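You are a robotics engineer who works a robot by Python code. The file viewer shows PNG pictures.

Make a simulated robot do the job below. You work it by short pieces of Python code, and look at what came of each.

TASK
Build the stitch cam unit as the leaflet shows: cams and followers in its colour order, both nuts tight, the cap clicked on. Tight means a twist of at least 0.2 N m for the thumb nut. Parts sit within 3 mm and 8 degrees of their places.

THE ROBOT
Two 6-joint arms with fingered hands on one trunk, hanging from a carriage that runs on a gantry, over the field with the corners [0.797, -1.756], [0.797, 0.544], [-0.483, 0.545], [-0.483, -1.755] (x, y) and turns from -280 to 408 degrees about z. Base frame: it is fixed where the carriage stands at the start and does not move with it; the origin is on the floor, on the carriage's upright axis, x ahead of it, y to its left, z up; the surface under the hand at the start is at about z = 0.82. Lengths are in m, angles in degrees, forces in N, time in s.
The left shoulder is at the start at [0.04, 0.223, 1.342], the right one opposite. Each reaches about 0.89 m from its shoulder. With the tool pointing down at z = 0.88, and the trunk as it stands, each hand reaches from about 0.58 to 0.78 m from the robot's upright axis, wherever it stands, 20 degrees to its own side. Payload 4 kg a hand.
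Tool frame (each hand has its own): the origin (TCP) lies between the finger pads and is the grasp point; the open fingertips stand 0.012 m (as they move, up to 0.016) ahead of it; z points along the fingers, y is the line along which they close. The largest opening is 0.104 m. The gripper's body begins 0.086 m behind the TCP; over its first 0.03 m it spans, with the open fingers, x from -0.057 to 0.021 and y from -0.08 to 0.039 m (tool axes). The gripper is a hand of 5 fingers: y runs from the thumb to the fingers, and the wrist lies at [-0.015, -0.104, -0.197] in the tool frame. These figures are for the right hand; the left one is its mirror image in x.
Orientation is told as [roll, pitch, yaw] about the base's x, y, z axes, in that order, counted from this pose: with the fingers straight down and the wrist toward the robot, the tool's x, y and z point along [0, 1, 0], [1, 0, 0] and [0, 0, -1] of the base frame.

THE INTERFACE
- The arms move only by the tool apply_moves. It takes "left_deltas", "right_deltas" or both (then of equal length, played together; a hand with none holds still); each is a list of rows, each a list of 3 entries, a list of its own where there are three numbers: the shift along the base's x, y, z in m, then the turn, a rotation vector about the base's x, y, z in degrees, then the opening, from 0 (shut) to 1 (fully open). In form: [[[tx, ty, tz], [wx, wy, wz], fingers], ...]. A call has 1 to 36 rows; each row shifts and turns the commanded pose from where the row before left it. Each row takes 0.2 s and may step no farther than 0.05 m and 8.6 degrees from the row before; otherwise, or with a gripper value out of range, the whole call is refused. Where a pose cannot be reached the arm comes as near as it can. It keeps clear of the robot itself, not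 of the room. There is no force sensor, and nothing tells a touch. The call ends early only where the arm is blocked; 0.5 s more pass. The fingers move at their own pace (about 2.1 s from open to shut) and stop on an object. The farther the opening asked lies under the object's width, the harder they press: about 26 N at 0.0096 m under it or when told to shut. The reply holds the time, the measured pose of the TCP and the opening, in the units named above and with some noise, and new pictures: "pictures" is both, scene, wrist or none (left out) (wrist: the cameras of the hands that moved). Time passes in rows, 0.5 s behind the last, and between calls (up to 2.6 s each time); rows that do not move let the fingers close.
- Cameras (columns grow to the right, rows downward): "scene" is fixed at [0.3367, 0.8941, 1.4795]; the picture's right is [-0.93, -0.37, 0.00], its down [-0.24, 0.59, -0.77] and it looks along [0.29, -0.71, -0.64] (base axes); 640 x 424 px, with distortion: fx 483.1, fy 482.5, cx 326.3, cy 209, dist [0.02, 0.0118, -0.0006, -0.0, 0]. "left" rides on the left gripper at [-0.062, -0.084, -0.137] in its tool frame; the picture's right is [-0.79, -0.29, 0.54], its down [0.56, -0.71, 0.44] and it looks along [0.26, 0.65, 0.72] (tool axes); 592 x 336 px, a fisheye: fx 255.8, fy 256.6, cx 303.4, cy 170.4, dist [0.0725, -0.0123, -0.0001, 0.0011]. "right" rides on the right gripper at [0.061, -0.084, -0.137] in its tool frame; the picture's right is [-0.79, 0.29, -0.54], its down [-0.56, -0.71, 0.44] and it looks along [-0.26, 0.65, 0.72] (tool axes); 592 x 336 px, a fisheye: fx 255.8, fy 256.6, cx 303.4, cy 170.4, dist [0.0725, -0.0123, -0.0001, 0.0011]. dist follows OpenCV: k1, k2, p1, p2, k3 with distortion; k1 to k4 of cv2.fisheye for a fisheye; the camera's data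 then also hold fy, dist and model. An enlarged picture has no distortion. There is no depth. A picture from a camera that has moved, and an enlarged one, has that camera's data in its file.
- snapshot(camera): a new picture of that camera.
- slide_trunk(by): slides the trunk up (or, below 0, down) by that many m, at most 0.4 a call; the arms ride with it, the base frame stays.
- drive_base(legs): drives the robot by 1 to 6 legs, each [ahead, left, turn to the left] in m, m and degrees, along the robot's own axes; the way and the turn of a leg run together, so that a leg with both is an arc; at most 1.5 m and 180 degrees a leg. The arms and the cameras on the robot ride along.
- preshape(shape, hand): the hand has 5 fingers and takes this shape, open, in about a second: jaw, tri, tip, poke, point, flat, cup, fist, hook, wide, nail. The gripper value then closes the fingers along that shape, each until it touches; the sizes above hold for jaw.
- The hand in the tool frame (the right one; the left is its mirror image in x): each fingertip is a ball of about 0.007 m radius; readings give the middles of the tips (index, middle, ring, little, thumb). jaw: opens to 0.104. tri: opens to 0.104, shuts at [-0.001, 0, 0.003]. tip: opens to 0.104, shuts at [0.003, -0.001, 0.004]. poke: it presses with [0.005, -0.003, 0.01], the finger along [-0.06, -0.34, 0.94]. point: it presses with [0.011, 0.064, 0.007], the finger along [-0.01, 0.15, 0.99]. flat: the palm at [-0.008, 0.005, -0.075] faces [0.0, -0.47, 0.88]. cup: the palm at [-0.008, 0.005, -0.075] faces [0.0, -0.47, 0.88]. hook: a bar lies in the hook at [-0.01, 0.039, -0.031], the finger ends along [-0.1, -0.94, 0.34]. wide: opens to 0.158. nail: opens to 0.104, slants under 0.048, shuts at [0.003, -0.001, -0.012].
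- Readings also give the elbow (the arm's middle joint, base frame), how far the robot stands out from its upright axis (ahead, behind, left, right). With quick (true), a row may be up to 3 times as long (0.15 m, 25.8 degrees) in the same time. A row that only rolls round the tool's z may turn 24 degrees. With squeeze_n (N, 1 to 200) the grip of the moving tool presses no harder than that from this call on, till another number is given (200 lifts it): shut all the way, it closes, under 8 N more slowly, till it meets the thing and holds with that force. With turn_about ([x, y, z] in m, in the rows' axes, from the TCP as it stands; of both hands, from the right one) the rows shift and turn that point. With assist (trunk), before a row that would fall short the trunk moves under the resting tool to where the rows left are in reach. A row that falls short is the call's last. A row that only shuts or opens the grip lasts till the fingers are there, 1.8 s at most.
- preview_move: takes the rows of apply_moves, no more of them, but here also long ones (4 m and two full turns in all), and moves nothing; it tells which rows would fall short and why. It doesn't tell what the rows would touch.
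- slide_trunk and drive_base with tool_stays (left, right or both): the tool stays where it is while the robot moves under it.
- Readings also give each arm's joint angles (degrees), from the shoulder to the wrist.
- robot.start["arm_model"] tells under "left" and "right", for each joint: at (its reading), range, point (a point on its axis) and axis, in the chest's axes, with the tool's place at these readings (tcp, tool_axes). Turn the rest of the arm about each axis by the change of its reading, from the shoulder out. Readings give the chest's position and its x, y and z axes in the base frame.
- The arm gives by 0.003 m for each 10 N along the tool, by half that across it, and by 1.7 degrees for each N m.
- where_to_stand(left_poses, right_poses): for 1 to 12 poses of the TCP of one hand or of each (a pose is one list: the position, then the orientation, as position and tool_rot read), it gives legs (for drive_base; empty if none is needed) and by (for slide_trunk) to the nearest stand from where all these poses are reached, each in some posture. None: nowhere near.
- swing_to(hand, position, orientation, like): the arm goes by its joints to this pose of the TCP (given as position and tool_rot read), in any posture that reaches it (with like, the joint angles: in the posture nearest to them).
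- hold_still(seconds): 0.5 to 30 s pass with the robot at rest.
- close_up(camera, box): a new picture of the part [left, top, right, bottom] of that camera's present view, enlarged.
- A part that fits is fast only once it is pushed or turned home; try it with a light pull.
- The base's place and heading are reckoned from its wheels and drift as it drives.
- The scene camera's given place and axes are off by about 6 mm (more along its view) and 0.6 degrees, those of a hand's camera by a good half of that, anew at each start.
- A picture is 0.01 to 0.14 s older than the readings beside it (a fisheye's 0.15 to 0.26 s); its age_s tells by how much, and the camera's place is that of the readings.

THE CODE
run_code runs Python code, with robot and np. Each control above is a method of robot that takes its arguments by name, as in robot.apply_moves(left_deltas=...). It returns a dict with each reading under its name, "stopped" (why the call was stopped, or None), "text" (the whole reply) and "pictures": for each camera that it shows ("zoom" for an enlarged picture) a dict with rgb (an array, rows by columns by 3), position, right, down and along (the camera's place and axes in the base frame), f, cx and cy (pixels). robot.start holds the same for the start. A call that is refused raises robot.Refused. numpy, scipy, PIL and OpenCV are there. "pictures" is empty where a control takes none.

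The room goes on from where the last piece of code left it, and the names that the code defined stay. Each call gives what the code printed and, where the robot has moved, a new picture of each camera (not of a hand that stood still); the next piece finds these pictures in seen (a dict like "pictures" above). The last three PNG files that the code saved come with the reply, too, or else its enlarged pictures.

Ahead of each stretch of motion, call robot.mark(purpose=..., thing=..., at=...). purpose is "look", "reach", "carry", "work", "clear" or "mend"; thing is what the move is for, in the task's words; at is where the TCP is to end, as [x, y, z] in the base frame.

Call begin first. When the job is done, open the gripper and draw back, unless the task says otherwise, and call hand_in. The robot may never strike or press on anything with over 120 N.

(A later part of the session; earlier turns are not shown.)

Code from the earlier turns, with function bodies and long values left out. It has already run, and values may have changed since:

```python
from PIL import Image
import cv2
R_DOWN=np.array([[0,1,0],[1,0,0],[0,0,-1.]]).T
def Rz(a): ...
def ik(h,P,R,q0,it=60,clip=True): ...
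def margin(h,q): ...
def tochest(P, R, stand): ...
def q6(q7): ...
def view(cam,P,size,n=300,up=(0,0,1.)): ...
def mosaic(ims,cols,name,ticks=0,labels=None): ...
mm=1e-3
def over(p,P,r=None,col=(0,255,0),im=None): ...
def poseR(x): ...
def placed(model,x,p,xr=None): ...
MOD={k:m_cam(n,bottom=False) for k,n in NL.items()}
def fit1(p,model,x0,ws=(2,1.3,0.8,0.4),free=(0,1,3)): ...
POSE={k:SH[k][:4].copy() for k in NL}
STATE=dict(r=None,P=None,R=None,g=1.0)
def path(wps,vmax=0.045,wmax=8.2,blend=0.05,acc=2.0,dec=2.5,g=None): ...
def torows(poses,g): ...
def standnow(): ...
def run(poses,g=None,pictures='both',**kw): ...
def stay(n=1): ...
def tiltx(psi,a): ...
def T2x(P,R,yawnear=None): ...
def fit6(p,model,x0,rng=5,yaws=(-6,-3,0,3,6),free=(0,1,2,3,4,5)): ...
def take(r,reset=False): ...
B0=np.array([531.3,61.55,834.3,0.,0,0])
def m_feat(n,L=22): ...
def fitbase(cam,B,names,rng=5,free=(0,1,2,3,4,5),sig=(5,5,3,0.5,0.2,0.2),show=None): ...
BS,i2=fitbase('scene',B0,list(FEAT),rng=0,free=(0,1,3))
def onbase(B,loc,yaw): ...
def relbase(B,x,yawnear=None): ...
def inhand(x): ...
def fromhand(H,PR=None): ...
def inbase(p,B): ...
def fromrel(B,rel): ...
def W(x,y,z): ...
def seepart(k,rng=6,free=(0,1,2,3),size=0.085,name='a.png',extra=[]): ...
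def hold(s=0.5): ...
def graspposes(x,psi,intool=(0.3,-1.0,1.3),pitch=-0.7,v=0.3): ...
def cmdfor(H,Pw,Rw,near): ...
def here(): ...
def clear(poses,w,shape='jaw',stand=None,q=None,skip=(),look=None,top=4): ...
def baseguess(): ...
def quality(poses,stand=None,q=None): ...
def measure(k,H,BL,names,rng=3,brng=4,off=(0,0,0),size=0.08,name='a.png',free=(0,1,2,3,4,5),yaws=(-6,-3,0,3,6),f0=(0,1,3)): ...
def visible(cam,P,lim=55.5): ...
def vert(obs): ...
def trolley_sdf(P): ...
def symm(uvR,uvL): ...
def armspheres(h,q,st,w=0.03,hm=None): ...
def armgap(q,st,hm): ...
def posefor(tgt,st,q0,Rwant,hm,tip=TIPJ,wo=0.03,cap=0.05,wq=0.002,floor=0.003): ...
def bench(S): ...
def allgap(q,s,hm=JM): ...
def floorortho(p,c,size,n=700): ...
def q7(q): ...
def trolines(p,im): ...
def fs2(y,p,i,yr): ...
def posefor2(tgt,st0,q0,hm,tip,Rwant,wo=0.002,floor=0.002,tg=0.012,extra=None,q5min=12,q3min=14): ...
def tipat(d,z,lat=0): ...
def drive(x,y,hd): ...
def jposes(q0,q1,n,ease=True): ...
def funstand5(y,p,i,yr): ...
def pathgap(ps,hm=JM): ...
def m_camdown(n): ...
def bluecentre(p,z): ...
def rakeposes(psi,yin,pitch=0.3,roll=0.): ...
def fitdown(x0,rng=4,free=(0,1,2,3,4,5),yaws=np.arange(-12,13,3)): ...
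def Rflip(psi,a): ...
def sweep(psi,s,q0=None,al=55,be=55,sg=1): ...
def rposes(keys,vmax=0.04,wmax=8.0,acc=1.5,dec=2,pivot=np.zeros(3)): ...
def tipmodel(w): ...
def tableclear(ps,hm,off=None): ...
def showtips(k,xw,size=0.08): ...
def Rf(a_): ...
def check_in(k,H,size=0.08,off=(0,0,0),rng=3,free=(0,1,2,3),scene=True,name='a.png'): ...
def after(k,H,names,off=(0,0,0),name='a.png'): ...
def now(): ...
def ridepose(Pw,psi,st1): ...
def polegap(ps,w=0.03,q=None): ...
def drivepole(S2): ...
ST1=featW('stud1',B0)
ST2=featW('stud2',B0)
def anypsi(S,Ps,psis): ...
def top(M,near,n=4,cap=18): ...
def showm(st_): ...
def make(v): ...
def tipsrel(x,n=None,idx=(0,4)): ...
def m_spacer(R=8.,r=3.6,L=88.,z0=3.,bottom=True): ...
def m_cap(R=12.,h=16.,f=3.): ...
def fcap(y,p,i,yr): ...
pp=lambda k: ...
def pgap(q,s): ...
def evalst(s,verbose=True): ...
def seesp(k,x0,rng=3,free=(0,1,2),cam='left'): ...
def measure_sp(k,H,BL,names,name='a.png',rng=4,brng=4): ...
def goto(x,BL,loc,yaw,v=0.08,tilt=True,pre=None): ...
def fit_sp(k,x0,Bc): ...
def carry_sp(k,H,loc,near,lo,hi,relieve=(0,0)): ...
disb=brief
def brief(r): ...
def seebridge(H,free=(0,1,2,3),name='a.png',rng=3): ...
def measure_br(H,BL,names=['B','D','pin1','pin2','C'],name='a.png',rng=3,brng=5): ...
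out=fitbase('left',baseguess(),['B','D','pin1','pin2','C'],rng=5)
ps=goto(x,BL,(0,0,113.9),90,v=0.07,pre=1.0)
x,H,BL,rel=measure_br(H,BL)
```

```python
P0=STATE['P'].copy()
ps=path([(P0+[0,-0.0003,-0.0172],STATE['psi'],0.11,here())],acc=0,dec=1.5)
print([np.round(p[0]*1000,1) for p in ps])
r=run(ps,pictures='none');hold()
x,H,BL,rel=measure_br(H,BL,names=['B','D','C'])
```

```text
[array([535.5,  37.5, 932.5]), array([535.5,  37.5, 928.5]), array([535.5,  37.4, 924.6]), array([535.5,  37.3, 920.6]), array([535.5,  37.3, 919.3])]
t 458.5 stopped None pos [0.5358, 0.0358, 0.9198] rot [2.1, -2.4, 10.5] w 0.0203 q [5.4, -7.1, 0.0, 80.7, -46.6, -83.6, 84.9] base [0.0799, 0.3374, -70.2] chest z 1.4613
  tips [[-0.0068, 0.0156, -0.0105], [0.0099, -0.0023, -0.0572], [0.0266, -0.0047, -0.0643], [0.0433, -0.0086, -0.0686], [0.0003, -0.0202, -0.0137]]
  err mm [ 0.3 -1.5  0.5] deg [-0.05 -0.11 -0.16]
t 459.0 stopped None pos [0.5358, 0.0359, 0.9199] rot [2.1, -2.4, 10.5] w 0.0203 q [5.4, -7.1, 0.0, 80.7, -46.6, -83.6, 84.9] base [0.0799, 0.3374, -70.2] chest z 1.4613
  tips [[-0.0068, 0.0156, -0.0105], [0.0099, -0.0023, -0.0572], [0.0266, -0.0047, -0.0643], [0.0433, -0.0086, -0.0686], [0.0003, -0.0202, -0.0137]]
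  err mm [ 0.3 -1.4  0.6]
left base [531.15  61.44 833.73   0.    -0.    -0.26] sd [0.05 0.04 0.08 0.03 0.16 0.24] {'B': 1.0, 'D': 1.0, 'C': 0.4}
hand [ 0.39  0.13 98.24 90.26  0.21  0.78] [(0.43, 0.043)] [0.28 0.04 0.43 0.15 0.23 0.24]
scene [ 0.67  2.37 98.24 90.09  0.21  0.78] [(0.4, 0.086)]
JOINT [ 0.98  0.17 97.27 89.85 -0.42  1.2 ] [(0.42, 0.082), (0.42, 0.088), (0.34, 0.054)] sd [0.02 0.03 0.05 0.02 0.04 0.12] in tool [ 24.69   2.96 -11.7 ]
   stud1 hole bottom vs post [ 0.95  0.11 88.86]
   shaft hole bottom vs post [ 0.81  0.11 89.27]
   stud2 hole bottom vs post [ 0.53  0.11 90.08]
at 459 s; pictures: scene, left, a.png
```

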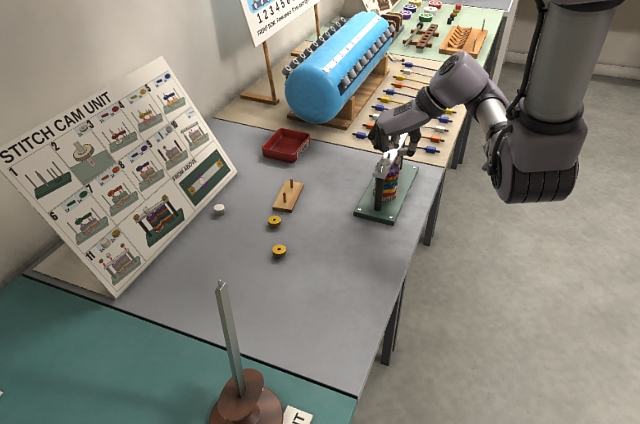

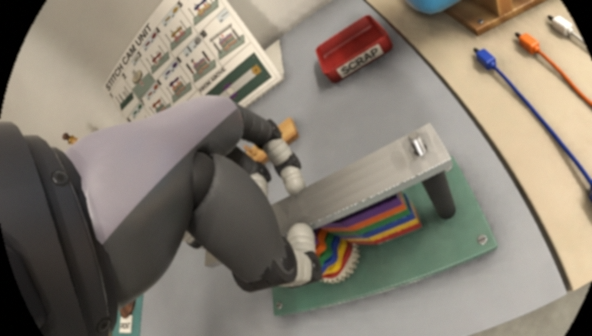

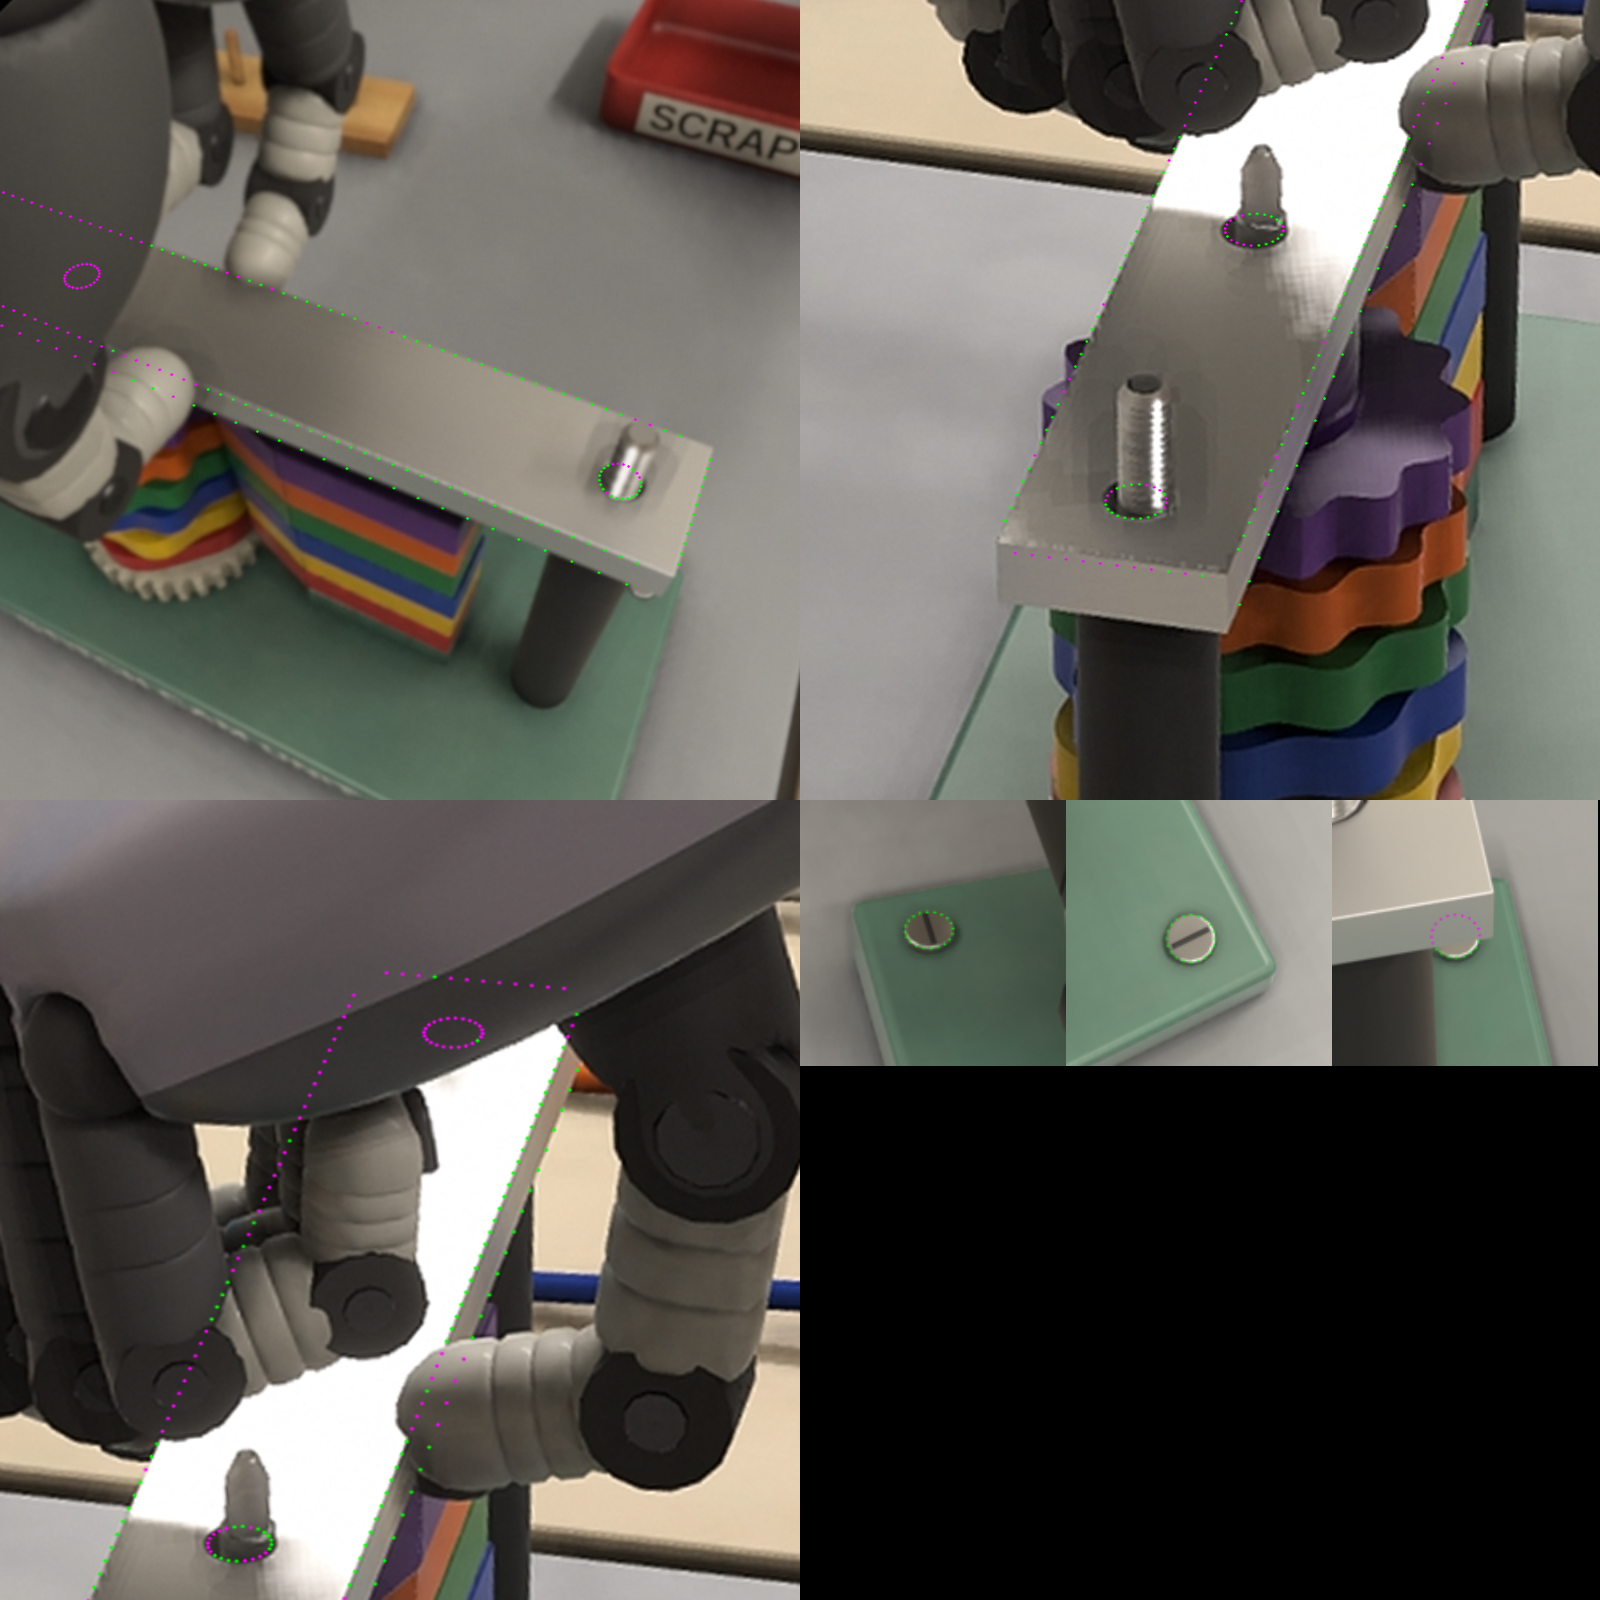

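```python
z1=robot.close_up(camera='scene',box=[75,235,155,300])['pictures']['zoom']['rgb']
z2=robot.close_up(camera='scene',box=[125,185,205,255])['pictures']['zoom']['rgb']
Image.fromarray(np.hstack([cv2.resize(z1,(800,650)),cv2.resize(z2,(743,650))])).save('a.png')
print(ST1,ST2)
disb(quality);disb(clear,1800)
```

```text
[0.5313 0.1178 0.9467] [ 0.5313 -0.0481  0.9467]
quality : stand standnow + NULL (0) np array + NULL|self stand (1) q6 + NULL STATE 'r' [] 'left_joint angles' [] (1) q =>q; 99 =>m; 0 =>dq; poses =>_; ik + NULL 'left' L1 tochest + NULL st (3) q 8 False ('it', 'clip') e 0.001 bool(>) max + NULL dq np abs + NULL|self - (1) max + NULL|self (0) (2) =>q; min + NULL m margin + NULL 'left' q (2) abs + NULL q 4 [] (1) 10 - q 2 [] 20 - (4) =>m; m -10 bool(<) m 99 T2 RET T2 RET 

clear : stand standnow + NULL (0) np array + NULL|self stand (1) q6 + NULL STATE 'r' [] 'left_joint angles' [] (1) q =>q; handmodel + NULL (2) =>HM; =>best; L0 =>mgs; 0 =>dq; 0 =>worst; enumerate + NULL poses (1) =>i; =>p; =>R; =>_; ik + NULL 'left' L1 tochest + NULL p R st (3) q 30 False ('it', 'clip') =>q2; =>e; max + NULL np abs + NULL|self q2 q - (1) max + NULL|self (0) 0 (2) =>dq; q2 append + NULL|self margin + NULL 'left' q (2) (1) max + NULL worst e (2) =>worst; fk + NULL 'left' q True (3) 2 [] Rz + NULL st 3 [] (1) T @ st None 3 + =>pts; HM items + NULL|self (0) =>k; =>v; k np c_ v None None None 3 T2 [] R T @ p + STATE 'off' [] - v None None 3 T2 [] T2 [] =>v; =>k; =>S; np vstack + NULL|self caps + NULL pts 1 [] pts 2 [] 0.06 0.07 10 (5) caps + NULL pts 2 [] pts 4 [] 0.06 0.045 12 (5) L2 (1) S 'arm' S items + NULL|self (0) =>a; =>A; OBST items + NULL|self (0) =>b; =>Bq; b skip np linalg norm + NULL|self A None None None None 3 T3 [] Bq None None None None 3 T3 [] - 2 ('axis',)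 A None None 3 4 T2 [] - Bq None None None 3 T3 [] - min + NULL|self (0) =>d; d best get + NULL|self a b T2 (9,) (2) 0 [] bool(<) d i T2 best a b T2 'rows %d margin %.0f@%d dq %.0f err %.4f q %s | ' len + NULL poses (1) min + NULL mgs (1) np argmin + NULL|self mgs (1) np round + NULL|self q (1) T6 % ', ' join + NULL|self <code object <genexpr> at 0x7f35a96a71b0, file "<string>", line 33> sorted + NULL best items + NULL|self (0) <code object <lambda> at 0x7f35a9535b50, file "<string>", line 33> ('key',) None top (0) (1) + =>s; look np array + NULL|self S0 'position' [] (1) =>o; o look - =>d; d np linalg norm + NULL|self d (1) /= =>d; s ' | sight ' ', ' join + NULL|self S d look T3 <code object <genexpr> at 0x7f35aad33d70, file "<string>", line 36> ('arm', 'barrel', 'cam') (0) (1) + += =>s; print +
at 459 s; pictures: a.png
```

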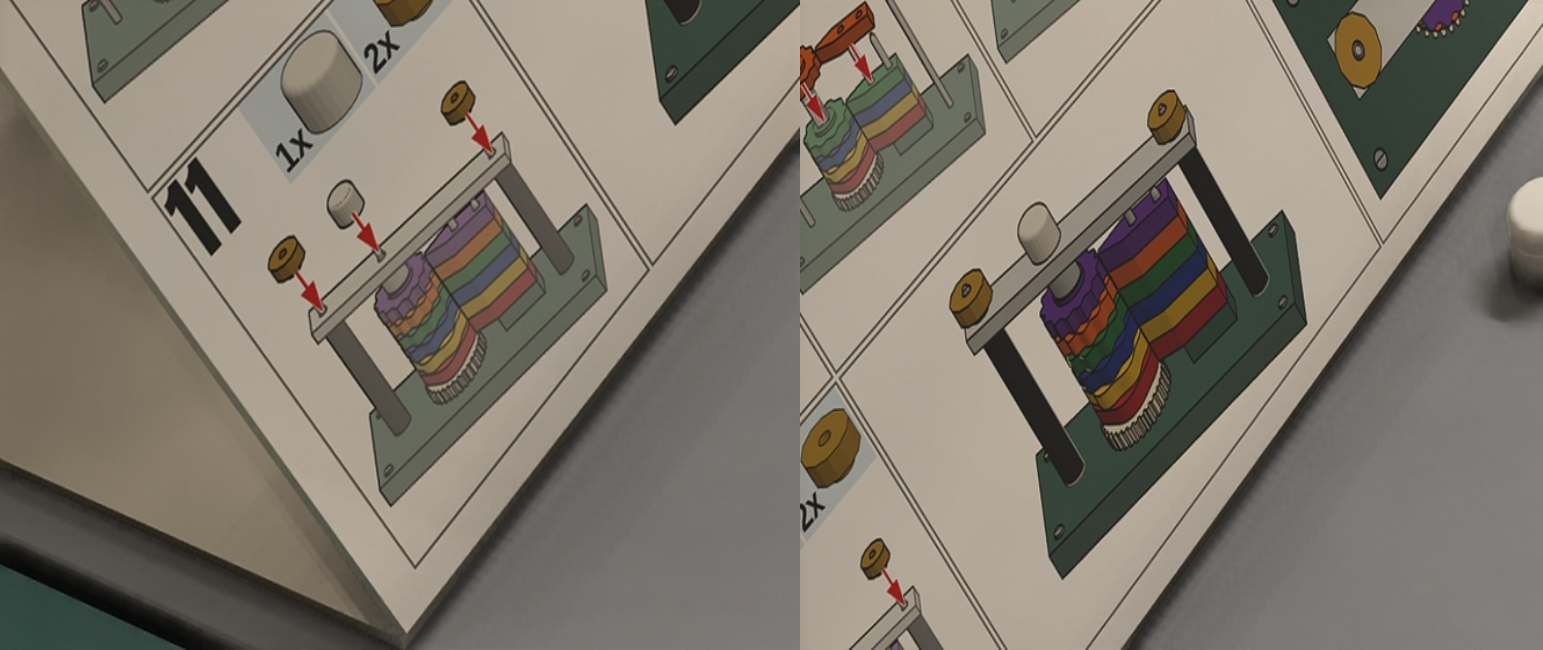

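```python
def scan(Pw,psis):
    q=q6(STATE['r']['left_joint angles']);st=standnow()
    for s in psis:
        q,e=ik('left',*tochest(W(*Pw),Rz(s)@R_DOWN,st),q,it=60,clip=False)
        print('%5.0f'%s,np.round(q),'m %.0f'%margin('left',q),'e %.4f'%e)
print(robot.start['arm_model']['left'] if len(str(robot.start['arm_model']['left']))<1500 else [ (j['at'],j['range']) for j in robot.start['arm_model']['left']['joints']])
for nm,S in (('st1',ST1),('st2',ST2)):
    print(nm)
    scan((S[0],S[1],0.947),[10,30,50,70,90,110,130])
    scan((S[0],S[1],0.947),[10,-20,-50,-80,-110,-130,-150,-170,-190,-210,-230])
```

```text
{'at': [49.24, 27.71, 0.0, 97.87, 28.76, -109.18, 3.87], 'range': [[-66.0, 170.0], [-23.0, 147.0], [0.0, 0.0], [2.0, 144.0], [-164.0, 164.0], [-115.0, 115.0], [-172.0, 172.0]], 'point': [[0.04, 0.1524, 0.0], [0.04, 0.223, 0.0], [0.1092, 0.271, -0.0597], [0.2905, 0.383, -0.176], [0.3682, 0.3906, -0.1082], [0.4881, 0.4397, 0.0686], [0.5212, 0.4397, 0.0247]], 'axis': [[0.0, -1.0, 0.0], [0.6529, 0.0, 0.7575], [0.0, 0.0, 0.0], [0.3522, -0.8853, -0.3036], [-0.5548, 0.0637, -0.8295], [-0.0538, -0.9977, -0.0406], [-0.6019, 0.0, 0.7986]], 'slides': [False, False, False, False, False, False, False], 'tcp': [0.5926, 0.4247, -0.1286], 'tool_axes': [[-0.0001, 1.0, 0.0], [1.0, 0.0001, 0.0001], [0.0001, 0.0, -1.0]]}
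st1
   10 [ -8.  -4. 102. -40. -87.  79.] m 19 e 0.0000
   30 [ -2.  -4.  96. -41. -99.  95.] m 16 e 0.0000
   50 [   4.   -3.   90.  -37. -111.  113.] m 4 e 0.0000
   70 [   9.   -1.   85.  -27. -121.  132.] m -6 e 0.0000
   90 [  13.    3.   82.  -13. -129.  154.] m -14 e 0.0000
  110 [  15.    7.   82.    6. -134.  179.] m -19 e 0.0000
  130 [  15.   13.   84.   28. -133.  206.] m -34 e 0.0000
   10 [ -8.  -4. 102. -40. -87.  79.] m 19 e 0.0000
  -20 [-16.   1. 110. -28. -71.  55.] m 24 e 0.0000
  -50 [-22.  12. 116.  -6. -61.  29.] m 28 e 0.0000
  -80 [-24.  26. 117.  23. -54.   2.] m 27 e 0.0000
 -110 [-21.  38. 114.  53. -56. -31.] m 30 e 0.0000
 -130 [-14.  40. 109.  68. -66. -54.] m 35 e 0.0000
 -150 [ -7.  37. 103.  73. -82. -73.] m 33 e 0.0000
 -170 [  1.  33.  97.  70. -99. -91.] m 16 e 0.0000
 -190 [   8.   26.   92.   62. -114. -109.] m 1 e 0.0000
 -210 [  12.   20.   87.   48. -126. -129.] m -11 e 0.0000
 -230 [  15.   13.   84.   28. -133. -154.] m -18 e 0.0000
st2
   10 [ 18.  -9.  70. -46. -85.  86.] m 14 e 0.0000
   30 [ 25.  -9.  60. -44. -95. 105.] m 14 e 0.0000
   50 [  32.   -8.   49.  -37. -103.  124.] m 12 e 0.0000
   70 [  40.   -6.   37.  -26. -108.  144.] m 7 e 0.0000
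   90 [  49.   -3.   23.  -13. -107.  163.] m 8 e 0.0000
  110 [  48.   -0.   28.    0. -113.  180.] m -8 e 0.0059
  130 [  57.    3.   12.   12. -104.  196.] m -24 e 0.0156
   10 [ 18.  -9.  70. -46. -85.  86.] m 14 e 0.0000
  -20 [ 10.  -7.  82. -37. -70.  56.] m 16 e 0.0000
  -50 [  6.  -1.  91. -15. -63.  23.] m 22 e 0.0000
  -80 [  6.   7.  95.  14. -64. -10.] m 30 e 0.0000
 -110 [ 11.  15.  90.  39. -72. -41.] m 38 e 0.0000
 -130 [ 17.  17.  82.  49. -82. -62.] m 33 e 0.0000
 -150 [ 25.  16.  72.  52. -93. -81.] m 22 e 0.0000
 -170 [  33.   14.   59.   48. -102. -102.] m 13 e 0.0000
 -190 [  42.   10.   43.   38. -108. -123.] m 7 e 0.0000
 -210 [  55.    6.   17.   24. -103. -147.] m 12 e 0.0000
 -230 [  56.    3.   14.   12. -106. -164.] m 8 e 0.0155
at 459 s; pictures: none, as the robot has not moved
```

```python
P0=STATE['P'].copy()
Pn=W(POSE['nut1'][0]*mm,POSE['nut1'][1]*mm,0.870)
wps=[(P0+[0,0,0.042],STATE['psi'],0.6,here()),(np.array([0.59,0.15,0.972]),14,1,tiltx(14,-1.5)),(Pn+[-0.015,-0.03,0.045],19,1,tiltx(19,-1.5)),(Pn,20,0.7,tiltx(20,-1.5))]
ps=path(wps,blend=0.03)
for P,R,psi in ps: print(np.round(P*1000,1),round(psi,1))
clear(ps,0.05,'tri');polegap(ps)
print(robot.preview_move(left_deltas=torows(ps,0.45))['text'][:100])
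robot.mark(purpose='clear',thing='bridge',at=[float(P0[0]),float(P0[1]),0.961])
r=run(stay(1),0.040/0.104,pictures='none')
r=run(ps[:3],0.040/0.104,pictures='none') if False else None
robot.mark(purpose='reach',thing='thumb nut',at=[float(Pn[0]),float(Pn[1]),0.834])
r=run(ps,0.045/0.104,pictures='none')
r=robot.preshape(shape='tri',hand='left');take(r);brief(r);STATE['g']=1.0
hold()
x=seepart('nut1',size=0.06,extra=[view('scene',np.array([0.5313,0.035,0.92]),0.17,520)])
```

```text
[535.5  37.3 925.6] 10.7
[535.7  37.7 944.8] 10.7
[547.   61.2 963.5] 11.4
[565.4  99.1 967.1] 12.5
[583.8 137.  969.9] 13.6
[602.8 173.7 961.6] 14.9
[621.5 208.4 946.3] 16.3
[640.2 243.2 931. ] 17.7
[656.9 274.4 913.3] 18.9
[667.  294.1 890.3] 19.6
[671.7 303.6 876. ] 19.9
[673.3 306.8 871.3] 20.0
rows 12 margin 16@1 dq 7 err 0.0000 q [-28.  29.  94. -13. -72. 107.] | thumb-shaft 13@2, thumb-stud1 20@3, fingers-shaft 22@0, thumb-pin1 28@0
pole 110 ('fore', 11)
every row is in reach
left fingertips at the last pose, as now bent (base frame): [[0.69, 0.305, 0.8
t 460.6 stopped None pos [0.5359, 0.0359, 0.9199] rot [2.1, -2.4, 10.5] w 0.0396 q [5.4, -7.1, 0.0, 80.7, -46.6, -83.6, 84.9] base [0.0799, 0.3374, -70.2] chest z 1.4613
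  tips [[-0.0075, 0.0261, -0.0121], [0.0104, -0.0038, -0.0476], [0.026, -0.0069, -0.0554], [0.0424, -0.0101, -0.0622], [-0.0014, -0.0282, -0.0126]]
  err mm [ 0.4 -1.4  0.6] deg [-0.05 -0.11 -0.16]
t 463.4 stopped None pos [0.673, 0.3059, 0.871] rot [-0.2, -1.3, 19.8] w 0.0429 q [-28.0, 29.1, 0.0, 94.1, -12.5, -72.2, 107.4] base [0.0799, 0.3374, -70.2] chest z 1.4613
  tips [[-0.0089, 0.0294, -0.012], [0.0104, -0.0038, -0.0476], [0.0261, -0.0069, -0.055], [0.0424, -0.0101, -0.0622], [-0.0007, -0.0294, -0.0138]]
  err mm [-0.3 -0.9 -0.3] deg [-0.26  0.12 -0.2 ]
t 464.3 stopped None pos [0.6729, 0.3057, 0.8712] rot [-0.2, -1.4, 19.8] w 0.0968 q [-28.0, 29.1, 0.0, 94.2, -12.5, -72.3, 107.4] base [0.0799, 0.3374, -70.2] chest z 1.4613
  tips [[-0.0091, 0.0528, 0.0043], [0.0092, 0.0556, 0.0046], [0.0261, -0.0069, -0.055], [0.0424, -0.0101, -0.0622], [-0.0006, -0.0589, 0.002]]
t 464.9 stopped None pos [0.6729, 0.3057, 0.8712] rot [-0.2, -1.3, 19.8] w 0.0983 q [-28.0, 29.1, 0.0, 94.2, -12.5, -72.3, 107.4] base [0.0799, 0.3374, -70.2] chest z 1.4613
  tips [[-0.0108, 0.0569, 0.0035], [0.0103, 0.0588, 0.0046], [0.0261, -0.0069, -0.055], [0.0424, -0.0101, -0.0622], [-0.0008, -0.0602, 0.0018]]
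  err mm [-0.4 -1.1 -0.1]
nut1 [672.92 306.65 830.95  -0.52   0.     0.  ] vs plan [ 0.07  1.76 -2.12  0.13] [(0.86, 0.089)] sd [0.11 0.14 0.3  0.62] in tool [ 1.77 -0.15 38.92]
at 465 s; pictures: scene, left, a.png
```

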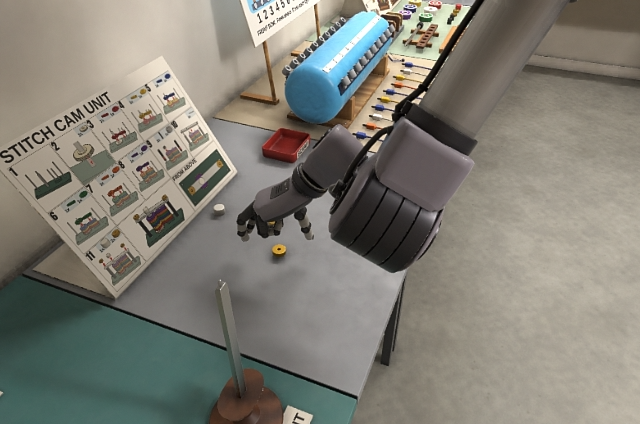

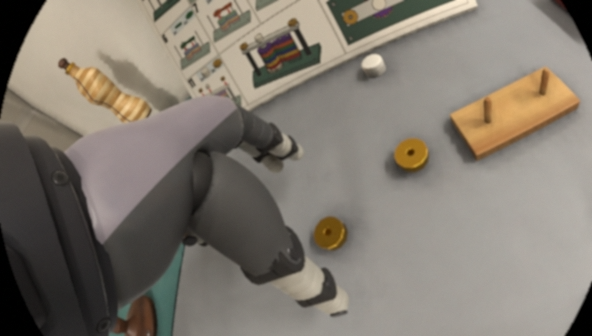

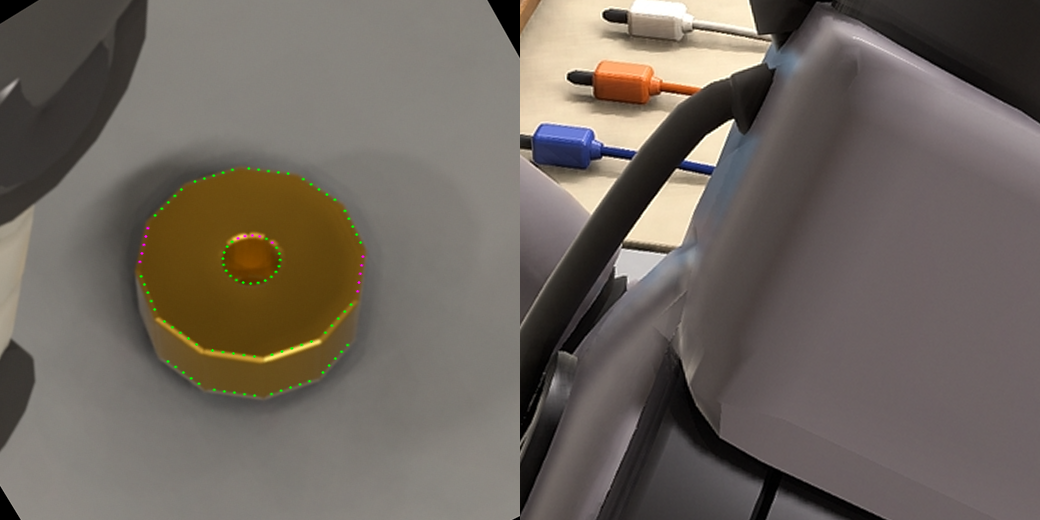

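```python
x0=x.copy();x0[2]=832.8
pl=view('left',x[:3]*mm,0.06,520)
x,info,rr,sd=fit6(pl,MOD['nut1'],x0,rng=3,yaws=(-2,0,2),free=(0,1,3));print(x,info)
ps,H=graspposes(x,20,intool=(0.7,-1.2,-0.3),pitch=-1.5,v=0.2)
print([np.round(p[0]*1000,1) for p in ps])
robot.mark(purpose='reach',thing='thumb nut',at=[float(v) for v in ps[-1][0]])
n=len(ps)
r=run(ps+[ps[-1]]*4,[0.036/0.104]*(n+1)+[0.014/0.104]*3,pictures='none',squeeze_n=10)
hold()
x,H=check_in('nut1',H,size=0.06)
```

```text
[672.2801 305.8425 832.8     -0.1359   0.       0.    ] [(0.75, 0.085)]
grasp delta [  0.8   0.7 -37.3] 0.3
[array([673.6, 307. , 866.4]), array([674. , 307.4, 857.1]), array([674.1, 307.5, 848.9]), array([674.1, 307.5, 841.4]), array([674.1, 307.5, 835.8]), array([674.1, 307.5, 833.9])]
t 468.1 stopped None pos [0.6724, 0.3072, 0.8339] rot [0.3, -1.8, 20.3] w 0.0191 q [-23.9, 25.0, 0.0, 84.7, -16.8, -66.9, 107.3] base [0.0799, 0.3374, -70.2] chest z 1.4613
  tips [[-0.0074, 0.0147, 0.0043], [0.0096, 0.0145, 0.0033], [0.027, -0.0061, -0.0645], [0.0424, -0.0088, -0.0697], [0.0005, -0.0191, 0.0027]]
  err mm [-1.7 -0.3 -0. ] deg [0.09 0.03 0.03]
t 468.6 stopped None pos [0.6724, 0.3072, 0.8339] rot [0.3, -1.8, 20.3] w 0.0191 q [-23.9, 25.0, 0.0, 84.7, -16.8, -66.9, 107.3] base [0.0799, 0.3374, -70.2] chest z 1.4613
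  tips [[-0.0074, 0.0147, 0.0043], [0.0096, 0.0145, 0.0033], [0.0267, -0.005, -0.0655], [0.0434, -0.0082, -0.071], [0.0005, -0.0191, 0.0027]]
  err mm [-1.7 -0.3 -0. ]
nut1 held [671.66 307.99 832.74  -3.18   0.44  -0.14] [(0.64, 0.112)] sd [0.14 0.17 0.28 0.96] in tool [ 0.05 -0.12  0.32]
   yaw in hand -23.4 tilt [0.  1.5]
at 469 s; pictures: scene, left, a.png
```

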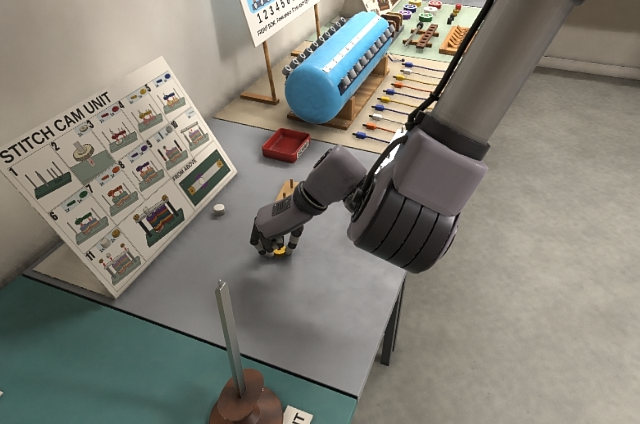

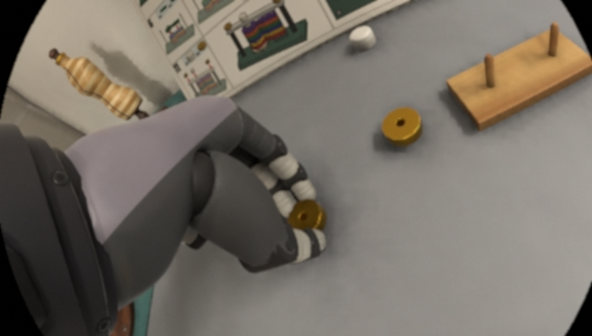

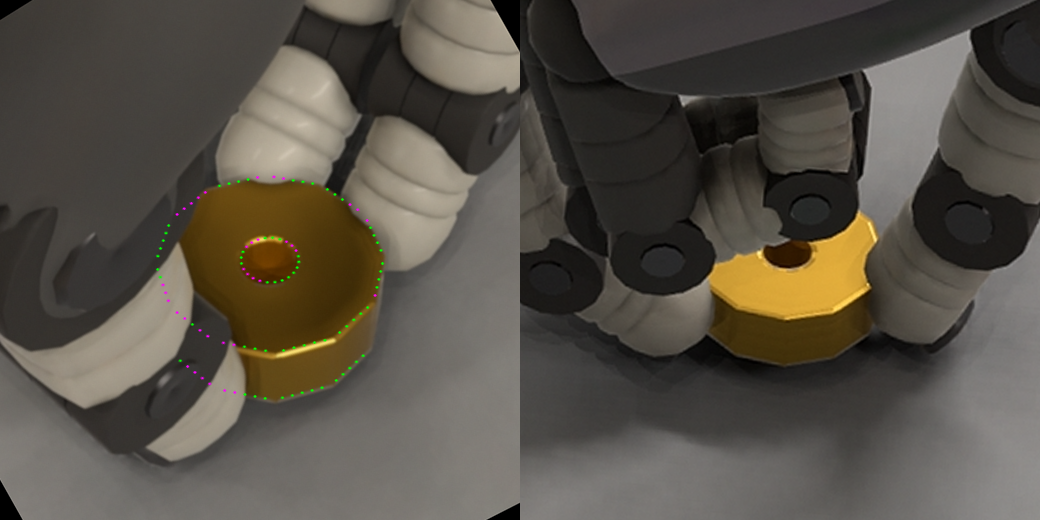

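```python
def nutcarry(H,yloc,psi_end,zloc=131.5):
    yh=T2x(H[0],R_DOWN@H[1],0)[3]
    Pt,psit,tlt=cmdfor(H,*onbase(B0,(0,yloc,zloc),psi_end+yh),psi_end)
    P0=STATE['P'].copy();d=(Pt-P0)*[1,1,0];u=d/np.linalg.norm(d)
    wps=[(P0+[0,0,0.035]+u*0.004,STATE['psi'],0.7,here()),(Pt-u*0.075+[0,0,0.008],psit-2,1,tlt),(Pt-u*0.015+[0,0,0.01],psit,1,tlt),(Pt,psit,0.4,tlt)]
    ps=path(wps,vmax=0.04,blend=0.03)
    for P,R,psi in ps: print(np.round(P*1000,1),round(psi,1),end=' | ')
    print();clear(ps,0.02,'tri');polegap(ps)
    print(robot.preview_move(left_deltas=torows(ps,STATE['g']))['text'].split('left fingertips')[0])
    return ps
ps=nutcarry(H,56.2,35)
robot.mark(purpose='carry',thing='thumb nut',at=[float(v) for v in ps[-1][0]])
r=run(ps,pictures='none');hold()
mosaic([view('scene',np.array([0.5313,0.09,0.94]),0.14,800),view('left',np.array([0.5313,0.06,0.92]),0.22,800)],2,'a.png')
```

```text
[673.6 306.8 840.7] 20.3 | [671.2 303.5 861.2] 20.4 | [656.6 283.9 886. ] 22.3 | [637.3 258.  907.7] 24.9 | [618.1 232.1 929.5] 27.5 | [598.8 206.1 951.3] 30.1 | [578.6 179.  970.3] 32.6 | [555.9 148.5 976.5] 34.2 | [539.3 126.  974. ] 35.0 | [534.2 119.3 969.1] 35.0 | [532.7 117.2 967.4] 35.0 | 
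rows 11 margin 9@7 dq 8 err 0.0000 q [  -0.   -5.   97.  -43. -104.   98.] | thumb-stud1 15@9, fingers-stud1 17@10, thumb-tube1 34@10, fingers-tube1 35@10
pole 117 ('elbow', 1)
every row is in reach

t 471.3 stopped None pos [0.5307, 0.1171, 0.9684] rot [-0.1, -1.4, 35.1] w 0.0181 q [0.1, -4.8, 0.0, 96.7, -43.2, -104.5, 97.5] base [0.0799, 0.3374, -70.2] chest z 1.4613
  tips [[-0.0074, 0.0147, 0.0043], [0.01, 0.015, 0.0038], [0.0267, -0.005, -0.0655], [0.043, -0.0071, -0.0708], [0.0005, -0.0191, 0.0027]]
  err mm [-2.  -0.1  1. ] deg [-0.14  0.02  0.08]
t 471.8 stopped None pos [0.5316, 0.1167, 0.9674] rot [-0.1, -1.5, 35.1] w 0.0181 q [0.0, -4.9, 0.0, 96.7, -43.4, -104.3, 97.4] base [0.0799, 0.3374, -70.2] chest z 1.4613
  tips [[-0.0074, 0.0147, 0.0043], [0.01, 0.015, 0.0038], [0.0267, -0.005, -0.0655], [0.043, -0.0071, -0.0708], [0.0005, -0.0191, 0.0027]]
  err mm [-1.1 -0.5  0. ]
at 472 s; pictures: scene, left, a.png
```

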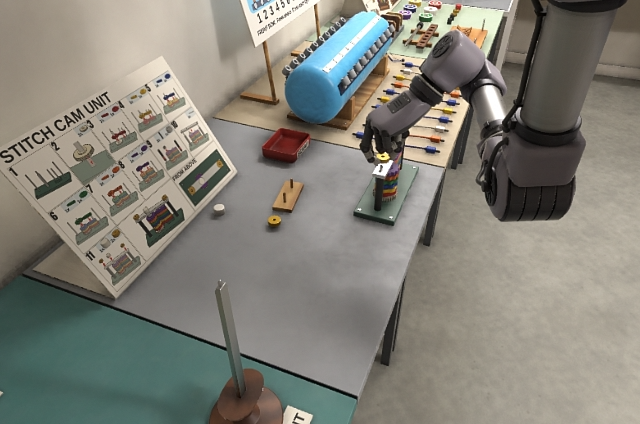

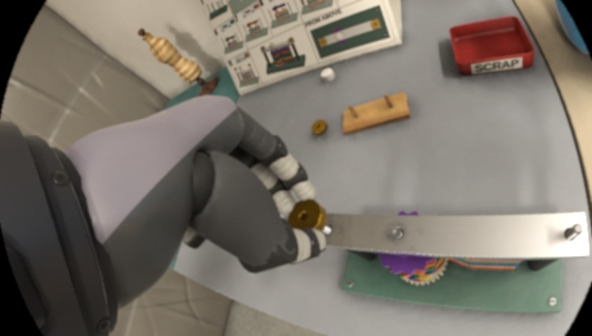

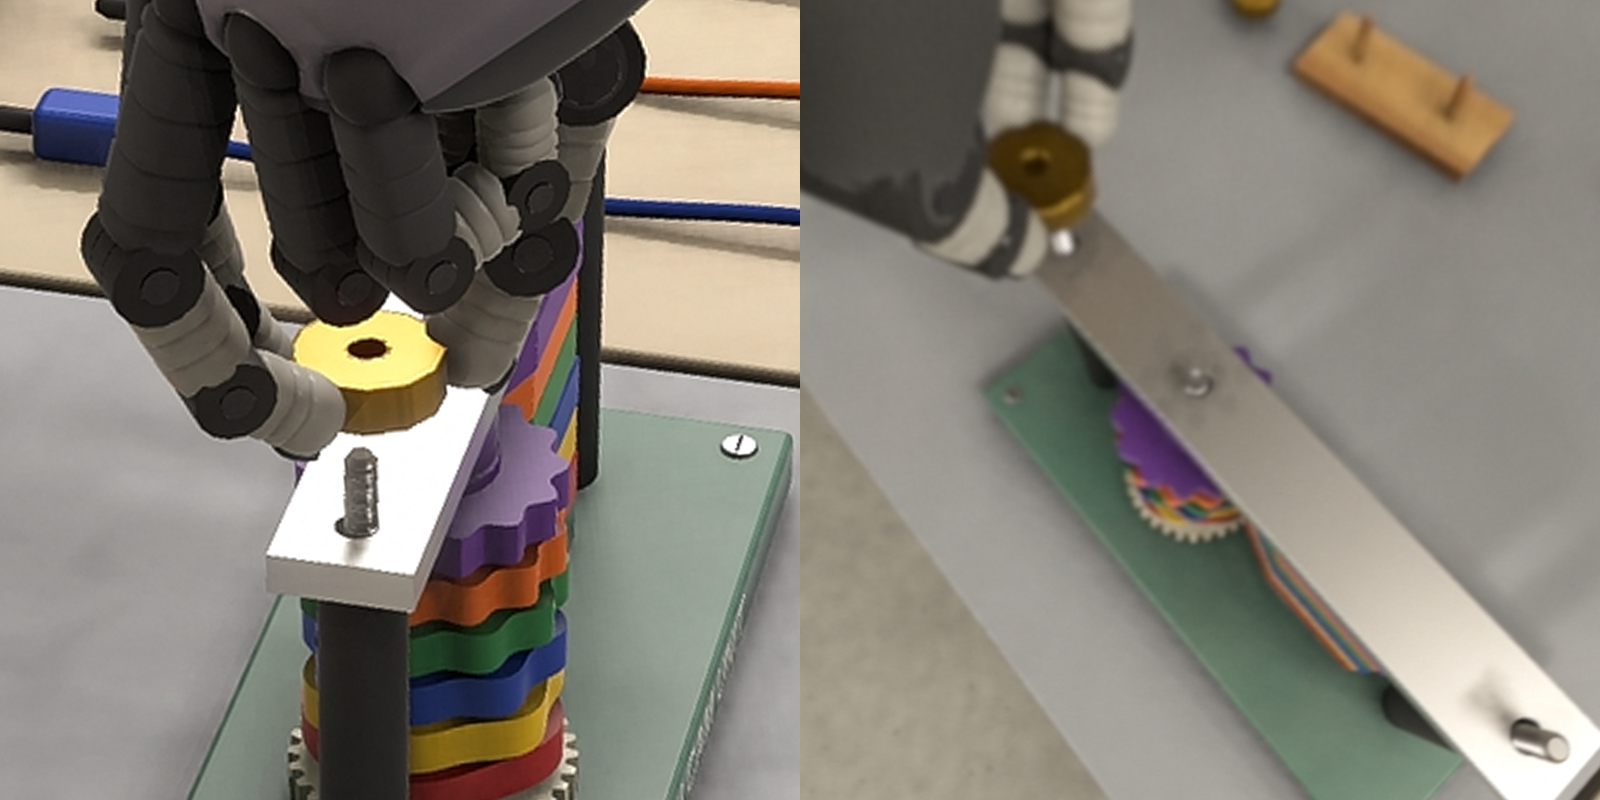

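```python
NN=['B','D','shaft','stud2']
x,H,BL,rel=measure('nut1',H,baseguess(),NN,size=0.06,brng=5,yaws=(-4,-2,0,2,4))
print(rel-[0,56.2,0,0,0,0])
print({n:(c_.cell_contents if np.isscalar(c_.cell_contents) else '') for n,c_ in zip(MOD['nut1'].__code__.co_freevars,MOD['nut1'].__closure__)})
```

```text
left base [530.25  59.69 836.24   0.11  -0.21  -0.09] sd [0.41 0.61 1.25 0.31 0.14 0.18] {'B': 1.0, 'shaft': 0.74}
hand [ -0.4   55.31 131.25  11.93   0.2    0.11] [(0.58, 0.091)] scene [ -0.13  52.35 131.25  11.84   0.2    0.11] [(0.7, 0.079)] tri [ -0.7   54.34 132.54] gap 0.16
nut1 JOINT rel [ -0.65  54.46 132.6   11.47   1.03   0.67] [(0.56, 0.134), (0.7, 0.06)] sd [0.03 0.03 0.02 0.73 0.15 0.24] in tool [-0.75 -0.89 -1.05]
[ -0.6509  -1.737  132.5982  11.4701   1.0279   0.6708]
{'h': np.float64(9.302891725904619), 'side': '', 'top': ''}
at 472 s; pictures: a.png
```

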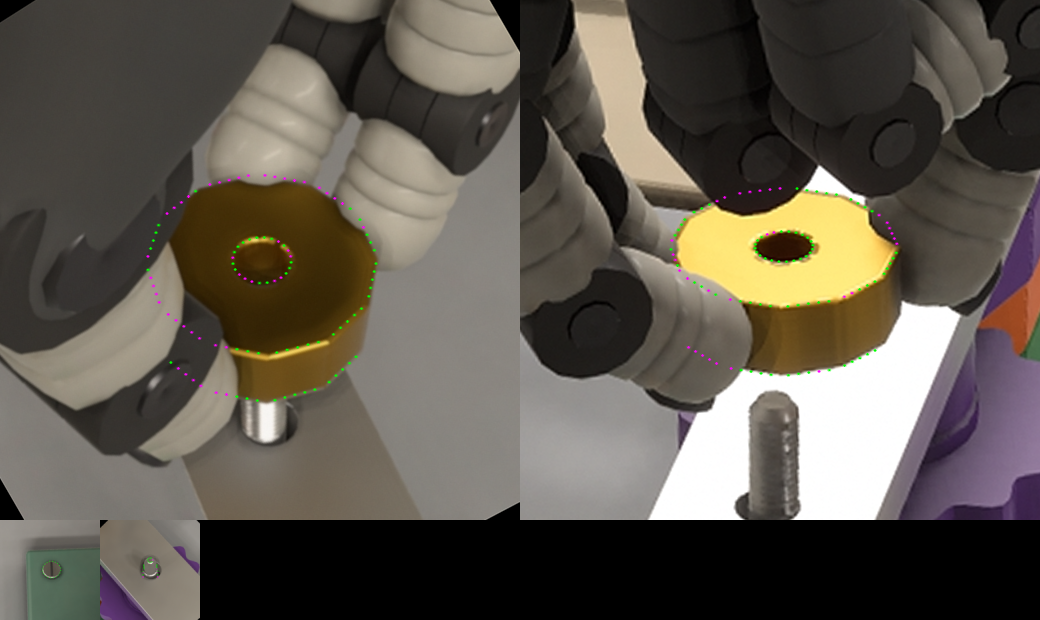

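```python
disb(visible);disb(view,1200);disb(m_feat,900)
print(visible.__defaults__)
```

```text
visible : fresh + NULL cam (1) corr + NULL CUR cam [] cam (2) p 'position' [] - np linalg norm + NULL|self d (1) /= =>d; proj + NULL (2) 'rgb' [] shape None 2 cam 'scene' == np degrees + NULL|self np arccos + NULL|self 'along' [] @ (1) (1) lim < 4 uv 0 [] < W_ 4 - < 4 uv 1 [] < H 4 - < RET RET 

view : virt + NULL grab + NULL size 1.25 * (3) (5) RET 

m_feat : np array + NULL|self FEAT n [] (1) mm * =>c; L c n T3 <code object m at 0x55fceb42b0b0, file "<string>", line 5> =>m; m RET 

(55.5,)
at 472 s; pictures: none, as the robot has not moved
```

```python
ps=goto(x,BL,(0,56.2,121.4),rel[3],v=0.07,pre=4.0)
print([np.round(p[0]*1000,1) for p in ps])
robot.mark(purpose='carry',thing='thumb nut',at=[float(v) for v in ps[-1][0]])
r=run(ps,pictures='none');hold()
x,H,BL,rel=measure('nut1',H,BL,NN,size=0.06,brng=4,yaws=(-4,-2,0,2,4))
print(rel-[0,56.2,0,0,0,0])
```

```text
delta [  0.7   1.7 -11.2] 0.02 [-1.03 -0.67  0.  ]
[array([533.1, 118.3, 964.8]), array([533.4, 118.9, 962.1]), array([533.4, 118.9, 959.6]), array([533.4, 118.9, 957. ]), array([533.4, 118.9, 956.2])]
t 473.0 stopped None pos [0.5324, 0.1182, 0.9561] rot [-1.4, -1.5, 35.0] w 0.0181 q [-1.3, -4.9, 0.0, 96.0, -43.2, -101.7, 99.5] base [0.0799, 0.3374, -70.2] chest z 1.4613
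  tips [[-0.0074, 0.0147, 0.0043], [0.01, 0.015, 0.0038], [0.0267, -0.005, -0.0655], [0.043, -0.0071, -0.0708], [0.0005, -0.0191, 0.0027]]
  err mm [-1.  -0.7 -0.1] deg [-0.12 -0.13 -0.05]
t 473.5 stopped None pos [0.5324, 0.1182, 0.9562] rot [-1.4, -1.5, 35.0] w 0.0181 q [-1.3, -4.9, 0.0, 96.0, -43.2, -101.8, 99.5] base [0.0799, 0.3374, -70.2] chest z 1.4613
  tips [[-0.0074, 0.0147, 0.0043], [0.01, 0.015, 0.0038], [0.0267, -0.005, -0.0655], [0.043, -0.0071, -0.0708], [0.0005, -0.0191, 0.0027]]
  err mm [-1.  -0.7  0. ]
left base [531.85  61.14 834.29   0.3   -0.18  -0.08] sd [0.33 0.49 1.05 0.24 0.12 0.15] {'B': 1.0, 'shaft': 0.79}
hand [ -0.08  55.8  122.5   12.48  -0.22  -0.08] [(0.51, 0.09)] scene [  0.02  57.02 122.5   13.38  -0.22  -0.08] [(0.61, 0.06)] tri [  0.16  56.23 121.94] gap 0.13
nut1 JOINT rel [  0.2   56.22 121.99  12.3   -0.61   1.14] [(0.58, 0.096), (0.63, 0.062)] sd [0.02 0.03 0.03 0.7  0.19 0.22] in tool [-0.77 -0.7  -0.53]
[  0.1953   0.0154 121.987   12.304   -0.6106   1.1373]
at 473 s; pictures: scene, left, a.png
```

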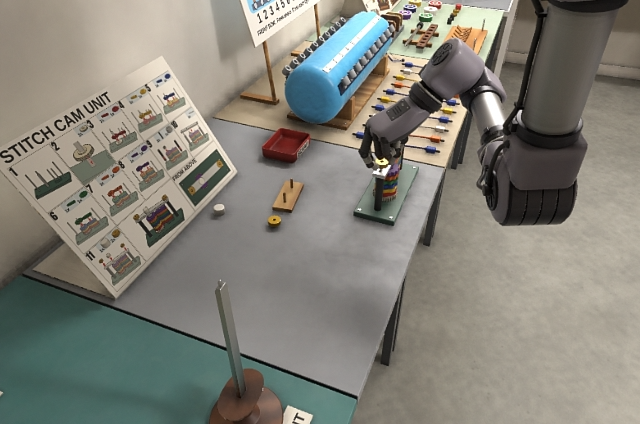

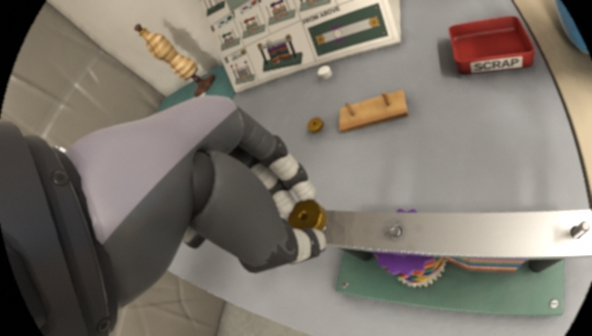

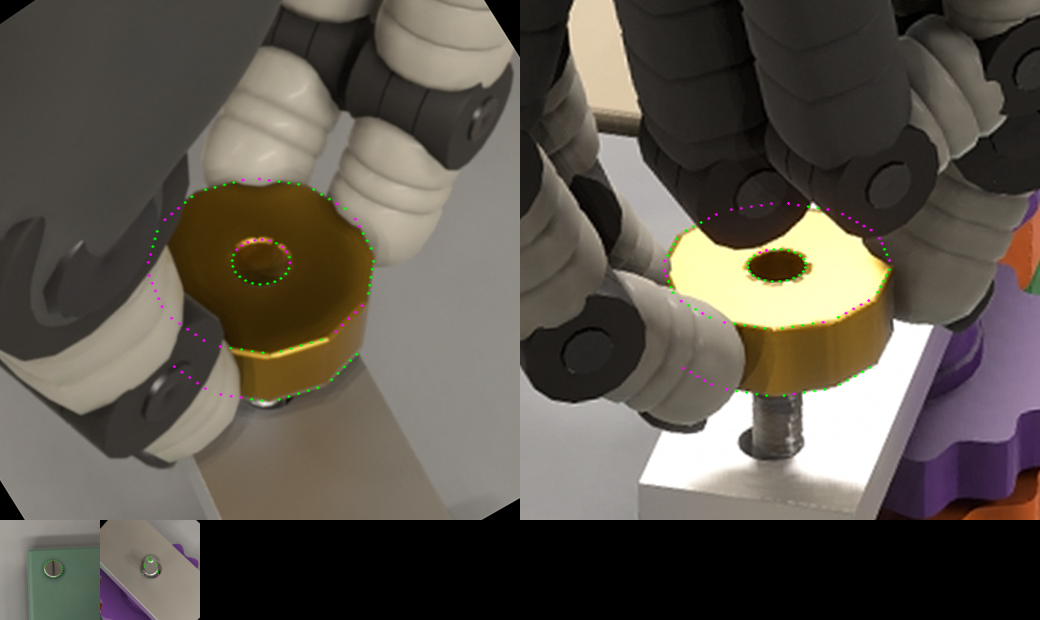

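```python
P0=STATE['P'].copy()
ps=path([(P0+[0,0,-0.006],STATE['psi'],0.07,here())],acc=0,dec=1)
r=run(ps,pictures='none');hold()
x,H,BL,rel=measure('nut1',H,BL,NN,size=0.06,brng=3,yaws=(-4,-2,0,2,4))
print(rel-[0,56.2,0,0,0,0])
```

```text
t 474.2 stopped None pos [0.5322, 0.1185, 0.9508] rot [-1.4, -1.5, 35.0] w 0.0181 q [-1.3, -4.8, 0.0, 95.0, -43.0, -101.0, 100.2] base [0.0799, 0.3374, -70.2] chest z 1.4613
  tips [[-0.0074, 0.0147, 0.0043], [0.01, 0.015, 0.0038], [0.0267, -0.005, -0.0655], [0.043, -0.0071, -0.0708], [0.0005, -0.0191, 0.0027]]
  err mm [-1.2 -0.4  0.6] deg [-0.12 -0.13 -0.05]
t 474.7 stopped None pos [0.5323, 0.1185, 0.9509] rot [-1.4, -1.5, 35.0] w 0.0169 q [-1.4, -4.8, 0.0, 95.0, -43.0, -101.0, 100.2] base [0.0799, 0.3374, -70.2] chest z 1.4613
  tips [[-0.0066, 0.0161, 0.0047], [0.01, 0.015, 0.0038], [0.0267, -0.005, -0.0655], [0.043, -0.0071, -0.0708], [0.0005, -0.0191, 0.0027]]
  err mm [-1.1 -0.4  0.7]
left base [531.7   61.47 834.37   0.27  -0.15  -0.09] sd [0.31 0.46 0.97 0.23 0.11 0.15] {'B': 1.0, 'shaft': 0.85}
hand [  0.05  55.97 116.62  12.51  -0.64   1.1 ] [(0.54, 0.077)] scene [ -0.02  57.61 116.62  13.35  -0.64   1.1 ] [(0.68, 0.077)] tri [  0.26  56.52 115.87] gap 0.03
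nut1 JOINT rel [  0.28  56.58 115.98  13.94  -1.36   0.19] [(0.57, 0.122), (0.71, 0.061)] sd [0.03 0.03 0.03 0.77 0.18 0.23] in tool [-0.44 -0.28  0.12]
[  0.2832   0.3761 115.9757  13.9426  -1.357    0.1929]
at 475 s; pictures: scene, left, a.png
```

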